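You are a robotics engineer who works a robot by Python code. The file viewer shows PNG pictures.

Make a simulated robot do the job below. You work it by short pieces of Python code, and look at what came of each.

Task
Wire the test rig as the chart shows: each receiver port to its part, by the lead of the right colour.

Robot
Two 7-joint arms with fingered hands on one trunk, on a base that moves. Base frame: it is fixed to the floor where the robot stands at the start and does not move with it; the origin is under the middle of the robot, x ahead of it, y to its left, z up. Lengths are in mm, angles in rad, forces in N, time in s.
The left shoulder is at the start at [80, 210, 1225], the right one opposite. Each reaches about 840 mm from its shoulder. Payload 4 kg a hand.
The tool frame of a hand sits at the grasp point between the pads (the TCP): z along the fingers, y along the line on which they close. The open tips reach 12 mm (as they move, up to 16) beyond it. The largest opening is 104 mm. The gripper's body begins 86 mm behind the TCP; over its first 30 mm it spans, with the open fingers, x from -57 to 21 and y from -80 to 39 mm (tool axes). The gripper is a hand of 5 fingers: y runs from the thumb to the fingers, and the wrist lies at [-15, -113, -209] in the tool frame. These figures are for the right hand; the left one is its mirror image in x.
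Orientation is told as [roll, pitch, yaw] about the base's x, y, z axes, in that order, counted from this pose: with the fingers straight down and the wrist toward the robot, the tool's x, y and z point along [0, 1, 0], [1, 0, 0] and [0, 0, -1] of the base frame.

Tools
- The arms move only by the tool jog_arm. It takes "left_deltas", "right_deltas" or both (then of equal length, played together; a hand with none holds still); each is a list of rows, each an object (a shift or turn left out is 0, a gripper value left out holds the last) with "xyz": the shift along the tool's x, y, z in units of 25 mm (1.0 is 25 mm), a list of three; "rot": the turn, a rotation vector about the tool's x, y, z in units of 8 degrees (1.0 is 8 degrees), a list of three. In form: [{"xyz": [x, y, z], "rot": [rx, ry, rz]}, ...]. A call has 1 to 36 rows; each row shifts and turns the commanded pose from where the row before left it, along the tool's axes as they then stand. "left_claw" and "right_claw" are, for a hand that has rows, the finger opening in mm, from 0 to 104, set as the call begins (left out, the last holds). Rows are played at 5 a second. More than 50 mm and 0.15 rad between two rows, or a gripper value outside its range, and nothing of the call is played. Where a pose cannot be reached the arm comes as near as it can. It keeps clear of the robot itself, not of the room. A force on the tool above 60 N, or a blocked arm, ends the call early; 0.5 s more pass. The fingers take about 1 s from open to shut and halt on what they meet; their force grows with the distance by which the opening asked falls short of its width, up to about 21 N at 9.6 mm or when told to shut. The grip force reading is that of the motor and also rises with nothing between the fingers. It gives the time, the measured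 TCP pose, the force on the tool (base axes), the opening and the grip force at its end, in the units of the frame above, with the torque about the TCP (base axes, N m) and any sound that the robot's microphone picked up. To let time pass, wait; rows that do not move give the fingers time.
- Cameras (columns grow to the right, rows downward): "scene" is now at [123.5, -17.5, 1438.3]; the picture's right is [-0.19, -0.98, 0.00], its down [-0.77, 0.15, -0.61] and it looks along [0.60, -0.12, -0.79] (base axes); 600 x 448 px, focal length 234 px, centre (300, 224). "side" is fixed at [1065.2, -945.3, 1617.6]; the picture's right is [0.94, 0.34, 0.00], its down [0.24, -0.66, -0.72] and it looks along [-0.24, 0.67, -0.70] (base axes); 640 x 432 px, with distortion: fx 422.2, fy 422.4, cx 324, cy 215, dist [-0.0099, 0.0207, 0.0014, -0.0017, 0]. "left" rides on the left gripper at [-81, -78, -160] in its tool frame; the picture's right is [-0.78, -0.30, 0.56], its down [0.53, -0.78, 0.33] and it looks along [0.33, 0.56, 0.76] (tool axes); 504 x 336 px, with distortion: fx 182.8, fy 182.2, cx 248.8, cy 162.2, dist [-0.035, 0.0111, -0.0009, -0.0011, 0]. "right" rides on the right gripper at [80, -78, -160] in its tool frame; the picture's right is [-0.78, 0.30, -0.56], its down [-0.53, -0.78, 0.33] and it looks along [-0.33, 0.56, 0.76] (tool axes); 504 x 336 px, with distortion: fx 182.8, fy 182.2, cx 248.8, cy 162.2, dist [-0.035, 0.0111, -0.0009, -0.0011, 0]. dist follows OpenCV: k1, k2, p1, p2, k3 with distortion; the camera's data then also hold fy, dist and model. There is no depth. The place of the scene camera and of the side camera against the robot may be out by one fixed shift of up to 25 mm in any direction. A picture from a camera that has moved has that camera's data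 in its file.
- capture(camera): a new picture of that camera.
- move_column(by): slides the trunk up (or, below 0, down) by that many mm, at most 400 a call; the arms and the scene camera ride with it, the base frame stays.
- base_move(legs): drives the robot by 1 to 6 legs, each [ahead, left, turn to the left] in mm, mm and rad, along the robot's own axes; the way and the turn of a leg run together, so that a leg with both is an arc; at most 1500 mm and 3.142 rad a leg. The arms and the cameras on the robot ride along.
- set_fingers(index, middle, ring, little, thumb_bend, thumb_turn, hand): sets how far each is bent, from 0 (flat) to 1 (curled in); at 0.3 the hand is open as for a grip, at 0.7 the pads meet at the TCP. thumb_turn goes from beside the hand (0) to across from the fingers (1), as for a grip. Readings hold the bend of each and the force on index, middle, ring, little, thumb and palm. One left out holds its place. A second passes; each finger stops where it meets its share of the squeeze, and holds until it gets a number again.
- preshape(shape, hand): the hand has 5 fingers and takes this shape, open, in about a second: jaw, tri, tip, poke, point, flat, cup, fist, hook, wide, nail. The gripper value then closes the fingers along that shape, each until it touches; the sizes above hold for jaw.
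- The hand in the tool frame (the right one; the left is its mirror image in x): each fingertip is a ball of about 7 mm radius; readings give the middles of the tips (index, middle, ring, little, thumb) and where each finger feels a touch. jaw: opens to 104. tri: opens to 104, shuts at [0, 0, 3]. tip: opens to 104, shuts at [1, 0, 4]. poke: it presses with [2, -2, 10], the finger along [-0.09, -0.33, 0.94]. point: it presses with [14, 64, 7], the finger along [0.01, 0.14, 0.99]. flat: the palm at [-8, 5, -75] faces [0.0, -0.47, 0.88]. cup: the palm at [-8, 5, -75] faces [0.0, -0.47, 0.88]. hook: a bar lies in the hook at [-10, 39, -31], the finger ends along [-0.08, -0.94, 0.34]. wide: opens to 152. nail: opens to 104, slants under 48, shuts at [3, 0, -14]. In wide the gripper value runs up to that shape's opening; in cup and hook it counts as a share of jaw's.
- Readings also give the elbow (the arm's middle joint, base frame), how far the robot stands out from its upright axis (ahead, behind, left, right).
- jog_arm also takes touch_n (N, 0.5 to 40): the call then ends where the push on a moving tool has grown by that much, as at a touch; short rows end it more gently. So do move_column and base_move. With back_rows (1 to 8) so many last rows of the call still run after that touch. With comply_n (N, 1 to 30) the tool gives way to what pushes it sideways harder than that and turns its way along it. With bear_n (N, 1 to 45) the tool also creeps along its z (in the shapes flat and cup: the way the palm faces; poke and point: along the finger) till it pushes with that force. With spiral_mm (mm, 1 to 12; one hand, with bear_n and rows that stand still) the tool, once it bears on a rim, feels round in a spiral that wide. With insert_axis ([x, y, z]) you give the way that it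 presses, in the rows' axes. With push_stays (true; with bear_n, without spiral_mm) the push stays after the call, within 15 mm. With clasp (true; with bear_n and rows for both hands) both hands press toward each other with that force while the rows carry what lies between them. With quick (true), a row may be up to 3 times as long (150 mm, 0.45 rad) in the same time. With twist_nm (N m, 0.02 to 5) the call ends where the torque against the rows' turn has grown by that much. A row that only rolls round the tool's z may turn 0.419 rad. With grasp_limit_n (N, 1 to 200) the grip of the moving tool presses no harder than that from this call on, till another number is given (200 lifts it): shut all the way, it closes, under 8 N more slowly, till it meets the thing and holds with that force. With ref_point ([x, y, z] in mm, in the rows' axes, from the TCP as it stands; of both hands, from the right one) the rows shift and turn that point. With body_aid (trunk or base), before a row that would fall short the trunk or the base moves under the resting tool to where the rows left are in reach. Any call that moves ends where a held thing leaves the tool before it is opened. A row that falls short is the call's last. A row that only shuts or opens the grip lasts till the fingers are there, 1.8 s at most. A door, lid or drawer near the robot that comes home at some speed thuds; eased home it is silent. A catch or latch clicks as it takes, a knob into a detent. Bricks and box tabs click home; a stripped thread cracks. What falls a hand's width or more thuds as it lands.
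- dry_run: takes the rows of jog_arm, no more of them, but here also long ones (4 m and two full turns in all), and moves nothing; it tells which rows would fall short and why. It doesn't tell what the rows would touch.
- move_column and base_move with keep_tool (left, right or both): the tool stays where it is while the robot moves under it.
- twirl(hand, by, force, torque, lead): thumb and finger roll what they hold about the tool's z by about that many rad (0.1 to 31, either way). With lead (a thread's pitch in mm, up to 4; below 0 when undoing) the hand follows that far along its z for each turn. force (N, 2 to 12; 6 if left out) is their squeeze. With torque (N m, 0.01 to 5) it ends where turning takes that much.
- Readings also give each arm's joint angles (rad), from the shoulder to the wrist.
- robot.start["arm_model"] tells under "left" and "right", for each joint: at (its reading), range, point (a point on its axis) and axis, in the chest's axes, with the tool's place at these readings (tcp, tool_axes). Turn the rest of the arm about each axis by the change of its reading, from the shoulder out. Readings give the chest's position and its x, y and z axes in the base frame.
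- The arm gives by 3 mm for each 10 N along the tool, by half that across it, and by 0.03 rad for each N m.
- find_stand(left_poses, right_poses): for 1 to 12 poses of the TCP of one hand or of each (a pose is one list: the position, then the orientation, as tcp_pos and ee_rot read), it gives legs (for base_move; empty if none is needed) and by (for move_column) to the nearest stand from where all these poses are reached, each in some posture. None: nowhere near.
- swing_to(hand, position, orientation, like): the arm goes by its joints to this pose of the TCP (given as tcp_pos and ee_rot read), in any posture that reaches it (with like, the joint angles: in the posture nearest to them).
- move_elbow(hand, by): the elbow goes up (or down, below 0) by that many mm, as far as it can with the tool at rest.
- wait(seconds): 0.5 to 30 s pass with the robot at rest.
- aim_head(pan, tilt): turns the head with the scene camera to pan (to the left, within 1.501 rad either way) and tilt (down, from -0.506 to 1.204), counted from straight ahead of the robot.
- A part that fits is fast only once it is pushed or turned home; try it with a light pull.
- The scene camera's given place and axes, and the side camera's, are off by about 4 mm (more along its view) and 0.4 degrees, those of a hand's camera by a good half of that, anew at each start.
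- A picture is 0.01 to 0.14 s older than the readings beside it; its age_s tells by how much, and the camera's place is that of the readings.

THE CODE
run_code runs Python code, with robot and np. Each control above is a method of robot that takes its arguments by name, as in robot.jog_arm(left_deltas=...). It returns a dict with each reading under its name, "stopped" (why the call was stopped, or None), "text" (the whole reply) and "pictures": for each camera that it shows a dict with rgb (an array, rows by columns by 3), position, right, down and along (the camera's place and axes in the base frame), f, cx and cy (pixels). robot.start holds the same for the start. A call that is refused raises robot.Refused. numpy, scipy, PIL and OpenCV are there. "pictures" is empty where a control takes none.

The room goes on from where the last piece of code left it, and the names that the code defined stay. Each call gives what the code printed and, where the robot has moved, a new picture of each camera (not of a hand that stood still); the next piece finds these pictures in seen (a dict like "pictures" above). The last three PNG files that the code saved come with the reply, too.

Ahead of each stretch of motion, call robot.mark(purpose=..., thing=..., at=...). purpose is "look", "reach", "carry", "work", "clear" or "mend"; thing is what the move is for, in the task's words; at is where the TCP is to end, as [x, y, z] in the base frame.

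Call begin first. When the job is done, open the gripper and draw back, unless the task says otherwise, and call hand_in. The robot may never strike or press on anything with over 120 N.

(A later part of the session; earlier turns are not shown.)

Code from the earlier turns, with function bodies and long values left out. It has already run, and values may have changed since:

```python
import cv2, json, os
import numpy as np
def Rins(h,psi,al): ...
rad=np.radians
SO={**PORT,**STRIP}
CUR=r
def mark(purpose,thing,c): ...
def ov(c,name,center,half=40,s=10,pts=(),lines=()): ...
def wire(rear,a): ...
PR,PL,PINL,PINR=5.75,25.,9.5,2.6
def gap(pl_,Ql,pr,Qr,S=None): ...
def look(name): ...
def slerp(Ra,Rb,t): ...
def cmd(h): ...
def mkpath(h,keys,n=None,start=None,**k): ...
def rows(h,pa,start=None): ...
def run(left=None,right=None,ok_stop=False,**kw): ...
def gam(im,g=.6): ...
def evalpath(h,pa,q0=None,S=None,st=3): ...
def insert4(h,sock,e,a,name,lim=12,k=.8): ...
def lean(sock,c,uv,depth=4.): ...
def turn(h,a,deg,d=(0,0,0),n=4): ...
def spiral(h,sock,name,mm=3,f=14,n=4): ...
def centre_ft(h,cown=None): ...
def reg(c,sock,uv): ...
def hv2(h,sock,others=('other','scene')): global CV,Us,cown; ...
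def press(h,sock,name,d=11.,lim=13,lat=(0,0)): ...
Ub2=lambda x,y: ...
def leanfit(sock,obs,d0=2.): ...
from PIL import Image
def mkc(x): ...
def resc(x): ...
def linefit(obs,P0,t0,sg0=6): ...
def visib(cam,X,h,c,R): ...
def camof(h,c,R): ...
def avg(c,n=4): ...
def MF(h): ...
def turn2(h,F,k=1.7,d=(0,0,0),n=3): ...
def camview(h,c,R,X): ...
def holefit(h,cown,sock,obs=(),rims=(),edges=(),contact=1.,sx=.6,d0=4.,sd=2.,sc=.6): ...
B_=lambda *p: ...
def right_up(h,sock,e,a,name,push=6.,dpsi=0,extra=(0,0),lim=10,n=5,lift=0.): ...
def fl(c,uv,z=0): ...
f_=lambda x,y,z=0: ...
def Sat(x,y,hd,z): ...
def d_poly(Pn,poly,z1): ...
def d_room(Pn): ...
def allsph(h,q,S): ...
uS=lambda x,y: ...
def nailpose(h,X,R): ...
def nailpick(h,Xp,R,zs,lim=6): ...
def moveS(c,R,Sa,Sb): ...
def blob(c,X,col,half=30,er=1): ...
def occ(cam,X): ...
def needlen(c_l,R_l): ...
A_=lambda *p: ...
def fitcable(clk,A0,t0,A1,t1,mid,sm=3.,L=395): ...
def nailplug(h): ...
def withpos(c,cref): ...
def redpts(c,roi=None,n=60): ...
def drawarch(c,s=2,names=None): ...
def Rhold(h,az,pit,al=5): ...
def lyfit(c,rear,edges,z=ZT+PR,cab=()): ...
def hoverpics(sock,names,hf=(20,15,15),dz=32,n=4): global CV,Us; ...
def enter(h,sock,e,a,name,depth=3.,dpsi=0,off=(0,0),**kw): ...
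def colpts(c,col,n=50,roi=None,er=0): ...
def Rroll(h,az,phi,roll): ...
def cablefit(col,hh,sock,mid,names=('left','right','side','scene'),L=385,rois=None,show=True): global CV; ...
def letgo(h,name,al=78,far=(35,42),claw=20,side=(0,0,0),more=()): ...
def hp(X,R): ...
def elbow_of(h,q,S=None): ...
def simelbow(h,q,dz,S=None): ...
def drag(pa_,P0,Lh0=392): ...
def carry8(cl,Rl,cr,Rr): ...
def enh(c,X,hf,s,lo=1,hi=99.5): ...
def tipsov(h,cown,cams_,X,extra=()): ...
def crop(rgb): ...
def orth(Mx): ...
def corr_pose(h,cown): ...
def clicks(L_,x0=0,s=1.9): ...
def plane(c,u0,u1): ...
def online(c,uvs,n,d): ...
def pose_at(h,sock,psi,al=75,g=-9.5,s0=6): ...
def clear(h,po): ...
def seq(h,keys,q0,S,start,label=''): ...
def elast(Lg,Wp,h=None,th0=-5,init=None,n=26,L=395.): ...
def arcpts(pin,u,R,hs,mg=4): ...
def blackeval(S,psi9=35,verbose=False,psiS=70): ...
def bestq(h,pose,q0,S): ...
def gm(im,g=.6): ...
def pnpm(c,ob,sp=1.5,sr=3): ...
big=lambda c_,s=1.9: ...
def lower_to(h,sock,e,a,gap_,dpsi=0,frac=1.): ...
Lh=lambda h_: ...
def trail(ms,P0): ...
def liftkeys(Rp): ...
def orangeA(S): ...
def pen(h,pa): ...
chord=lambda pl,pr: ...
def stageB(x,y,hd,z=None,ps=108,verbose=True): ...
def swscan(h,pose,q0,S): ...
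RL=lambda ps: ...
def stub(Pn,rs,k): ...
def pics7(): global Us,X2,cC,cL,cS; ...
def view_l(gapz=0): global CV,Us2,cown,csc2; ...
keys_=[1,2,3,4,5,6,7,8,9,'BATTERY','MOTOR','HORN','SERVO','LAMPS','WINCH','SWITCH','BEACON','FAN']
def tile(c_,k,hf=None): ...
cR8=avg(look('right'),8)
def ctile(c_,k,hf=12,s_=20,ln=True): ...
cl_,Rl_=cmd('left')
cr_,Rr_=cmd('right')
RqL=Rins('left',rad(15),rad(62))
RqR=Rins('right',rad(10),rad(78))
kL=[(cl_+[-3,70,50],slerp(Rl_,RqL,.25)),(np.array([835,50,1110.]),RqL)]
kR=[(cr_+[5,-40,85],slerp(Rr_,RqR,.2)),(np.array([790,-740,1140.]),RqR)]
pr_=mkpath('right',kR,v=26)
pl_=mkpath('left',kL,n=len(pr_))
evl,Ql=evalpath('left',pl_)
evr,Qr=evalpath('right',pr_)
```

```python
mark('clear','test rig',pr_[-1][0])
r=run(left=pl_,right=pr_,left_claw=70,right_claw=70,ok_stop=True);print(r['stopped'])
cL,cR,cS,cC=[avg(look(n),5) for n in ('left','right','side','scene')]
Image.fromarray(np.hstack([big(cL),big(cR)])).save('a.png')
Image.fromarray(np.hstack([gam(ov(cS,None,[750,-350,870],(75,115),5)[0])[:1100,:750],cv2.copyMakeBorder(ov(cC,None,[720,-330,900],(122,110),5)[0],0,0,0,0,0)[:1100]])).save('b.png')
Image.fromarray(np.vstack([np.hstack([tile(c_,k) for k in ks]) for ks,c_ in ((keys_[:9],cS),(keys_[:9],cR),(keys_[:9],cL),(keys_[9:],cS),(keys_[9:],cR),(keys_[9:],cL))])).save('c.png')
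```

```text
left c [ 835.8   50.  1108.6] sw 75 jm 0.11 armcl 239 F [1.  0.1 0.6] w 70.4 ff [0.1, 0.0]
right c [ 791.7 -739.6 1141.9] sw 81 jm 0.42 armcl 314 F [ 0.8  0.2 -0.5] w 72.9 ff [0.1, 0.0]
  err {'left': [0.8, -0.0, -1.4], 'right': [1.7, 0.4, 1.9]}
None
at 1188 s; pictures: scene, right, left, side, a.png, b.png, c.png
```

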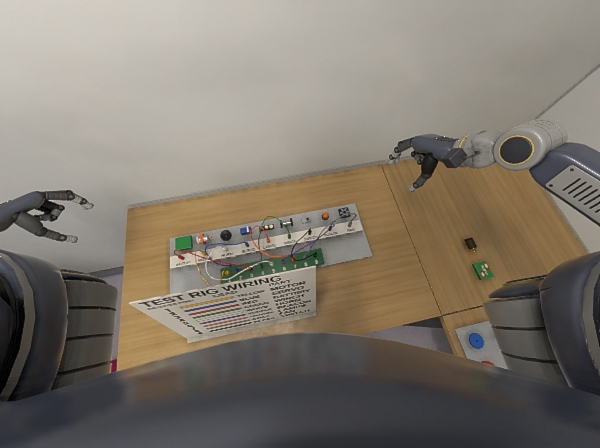

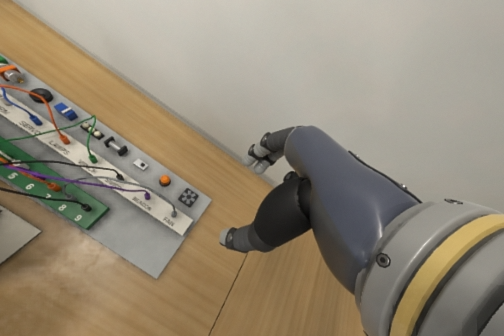

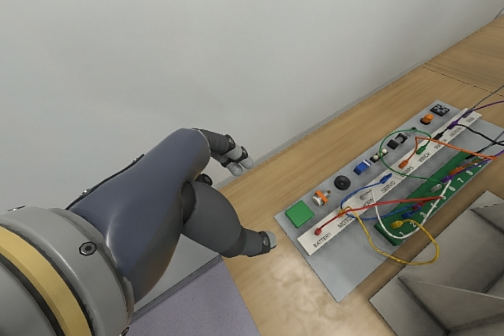

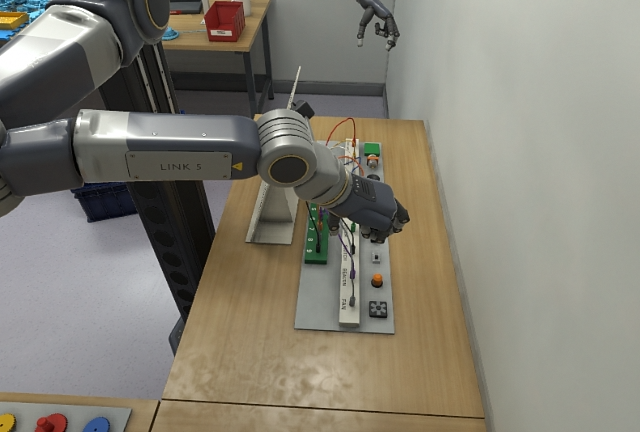

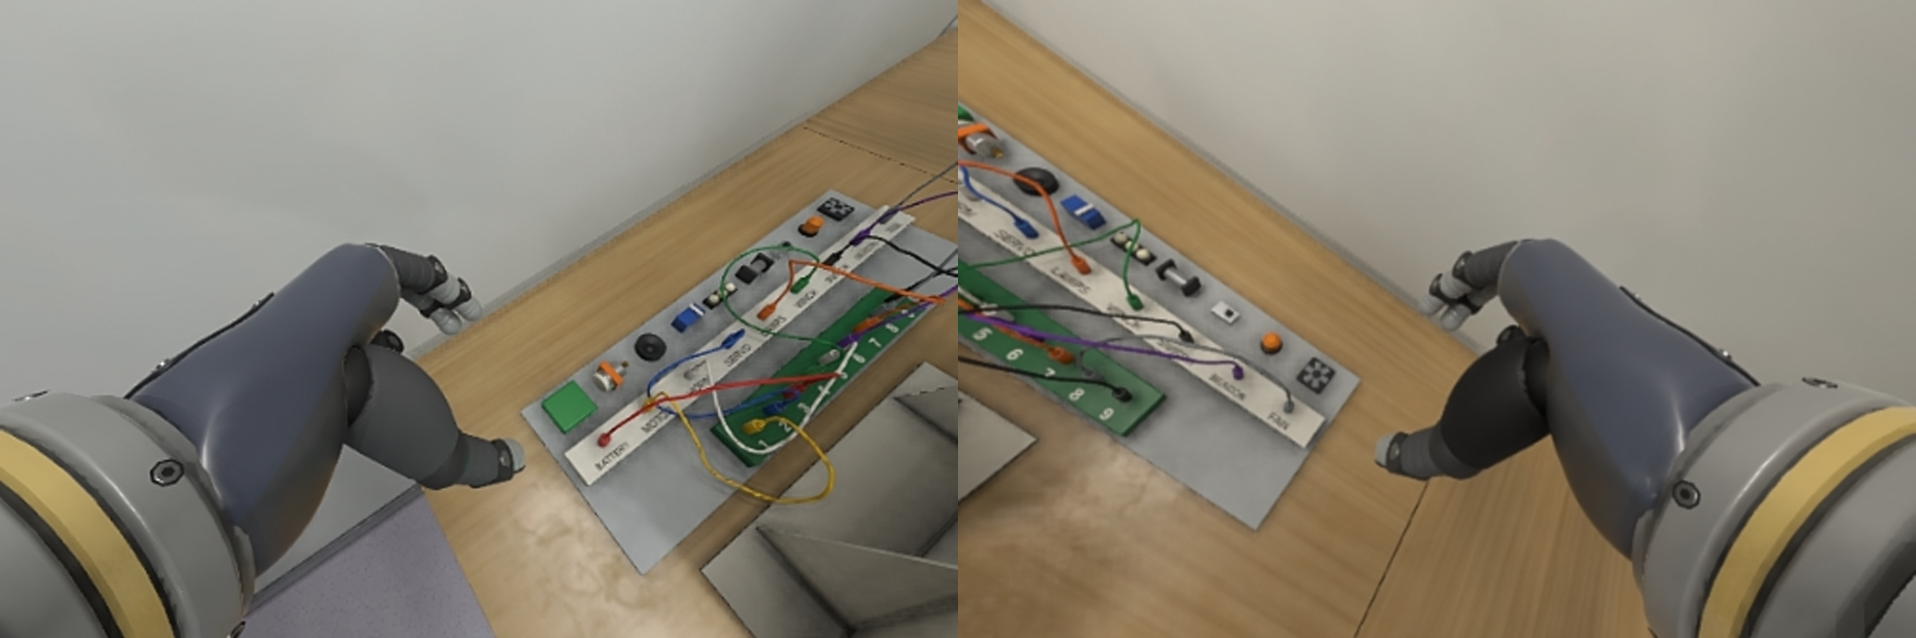

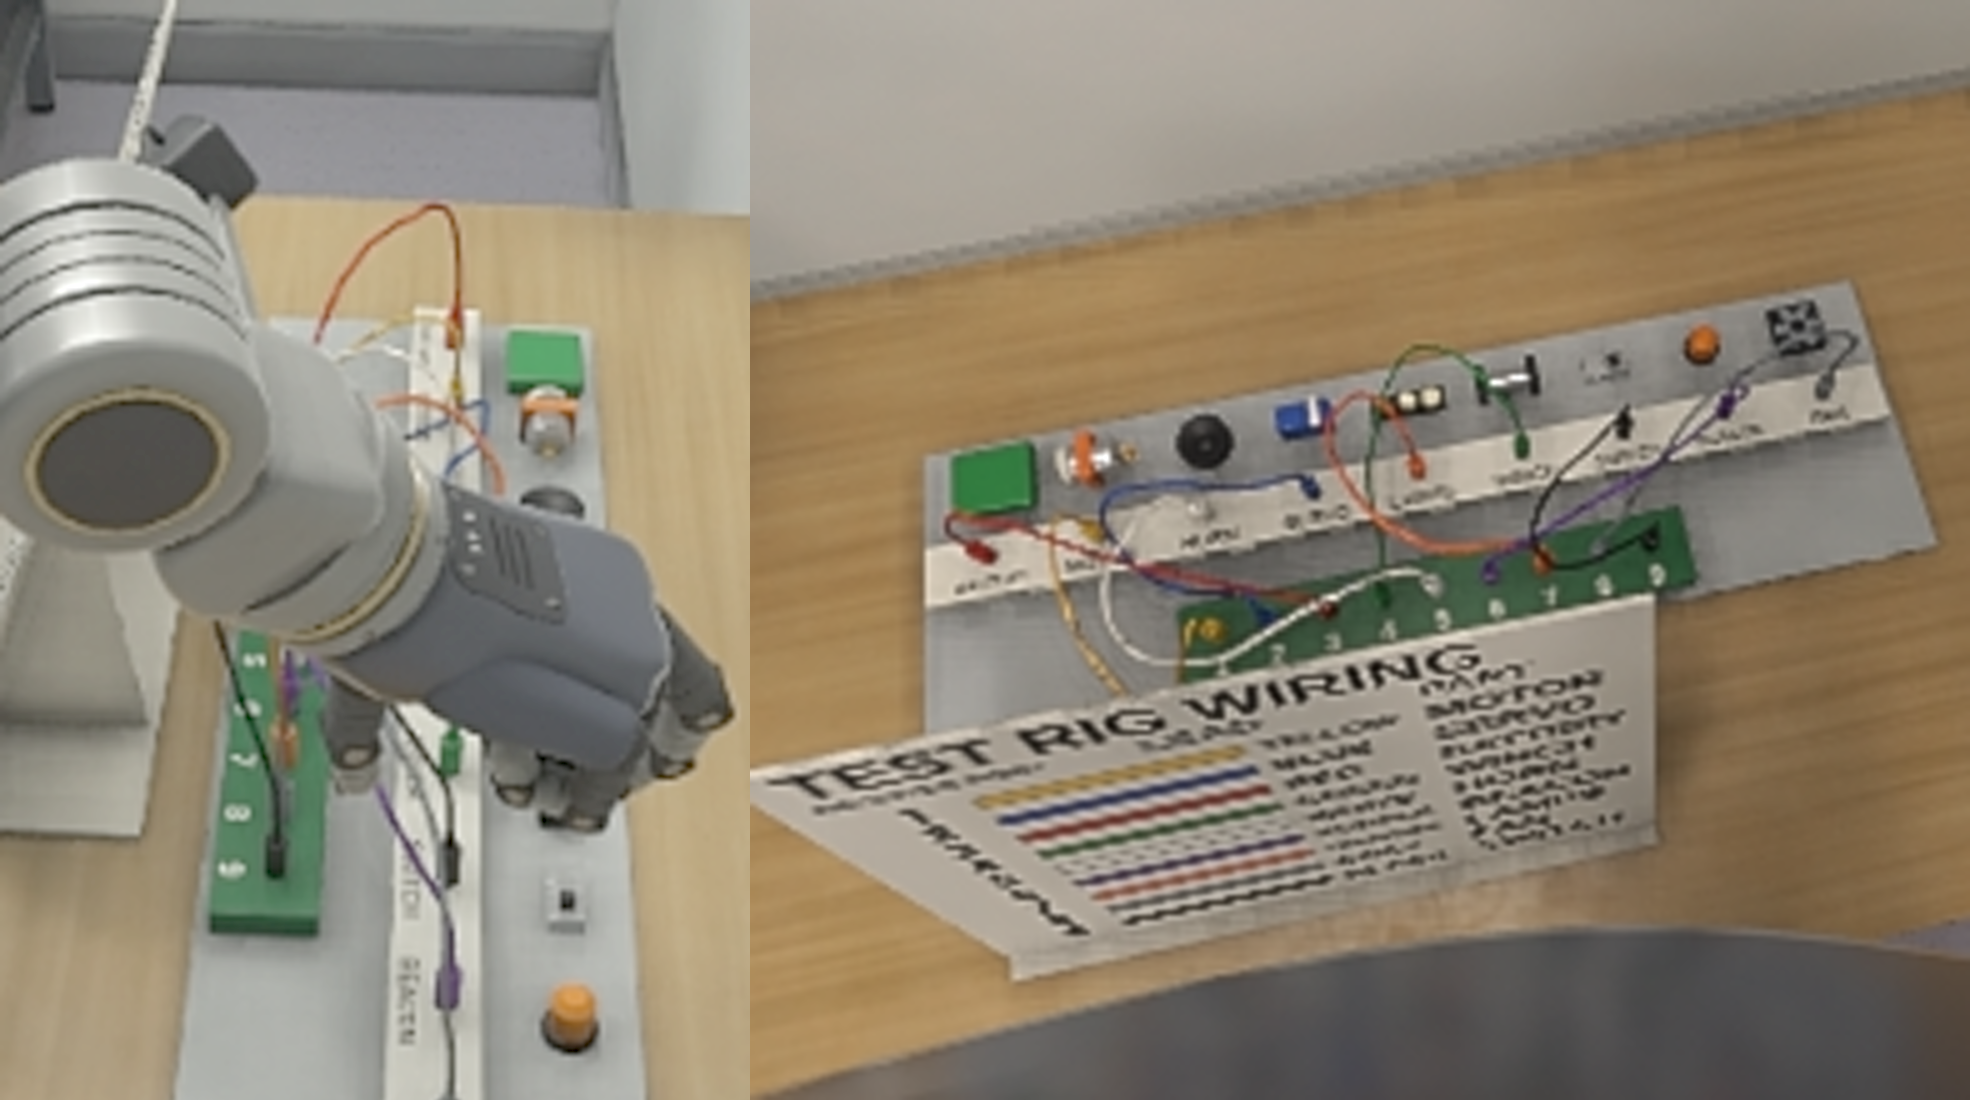

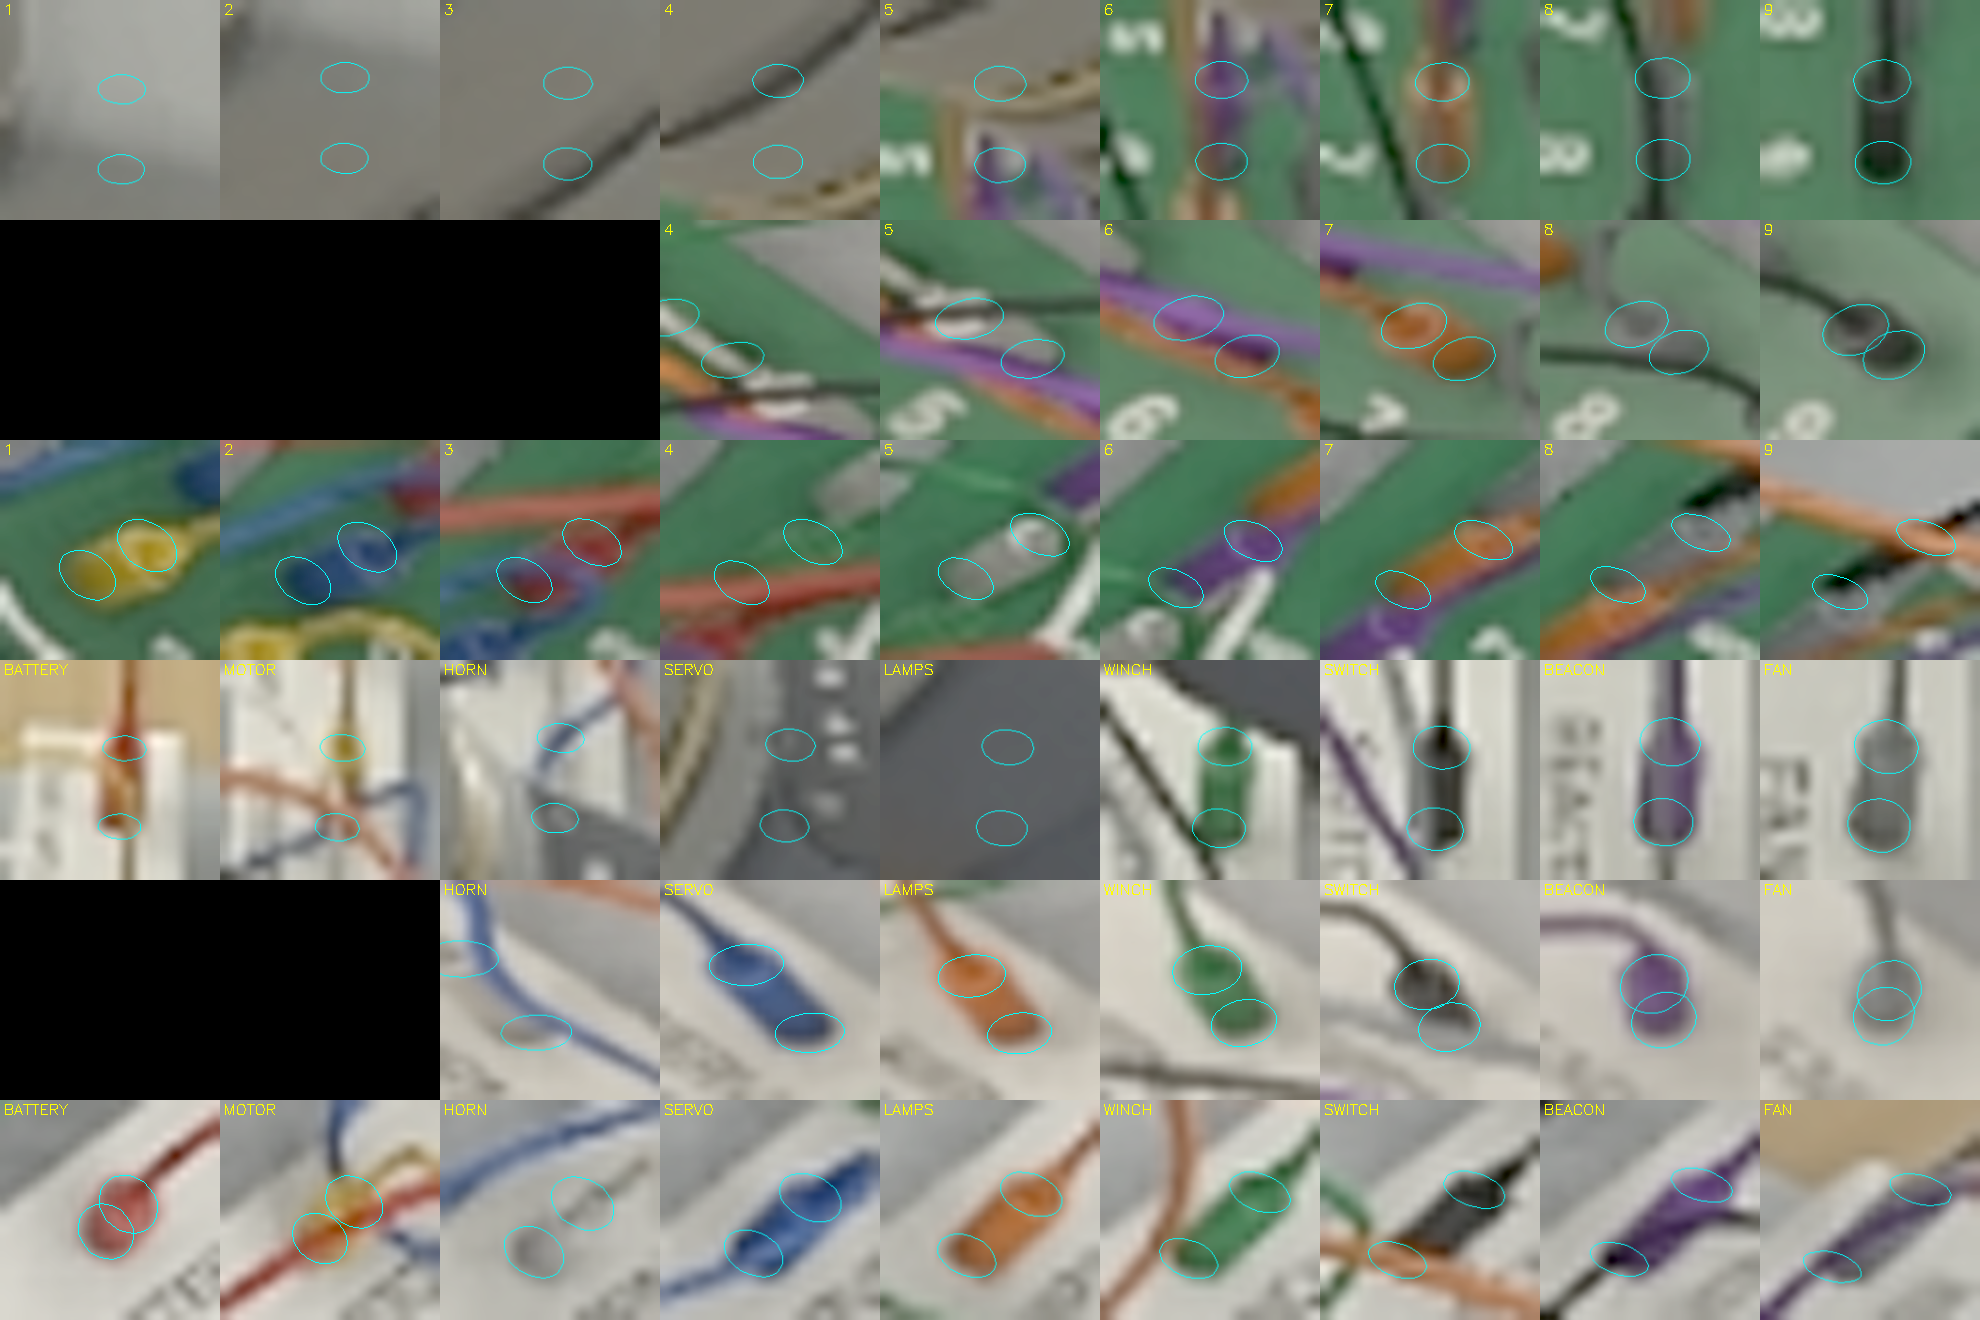

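Request:
hand_in()

```text
Handed in.
```

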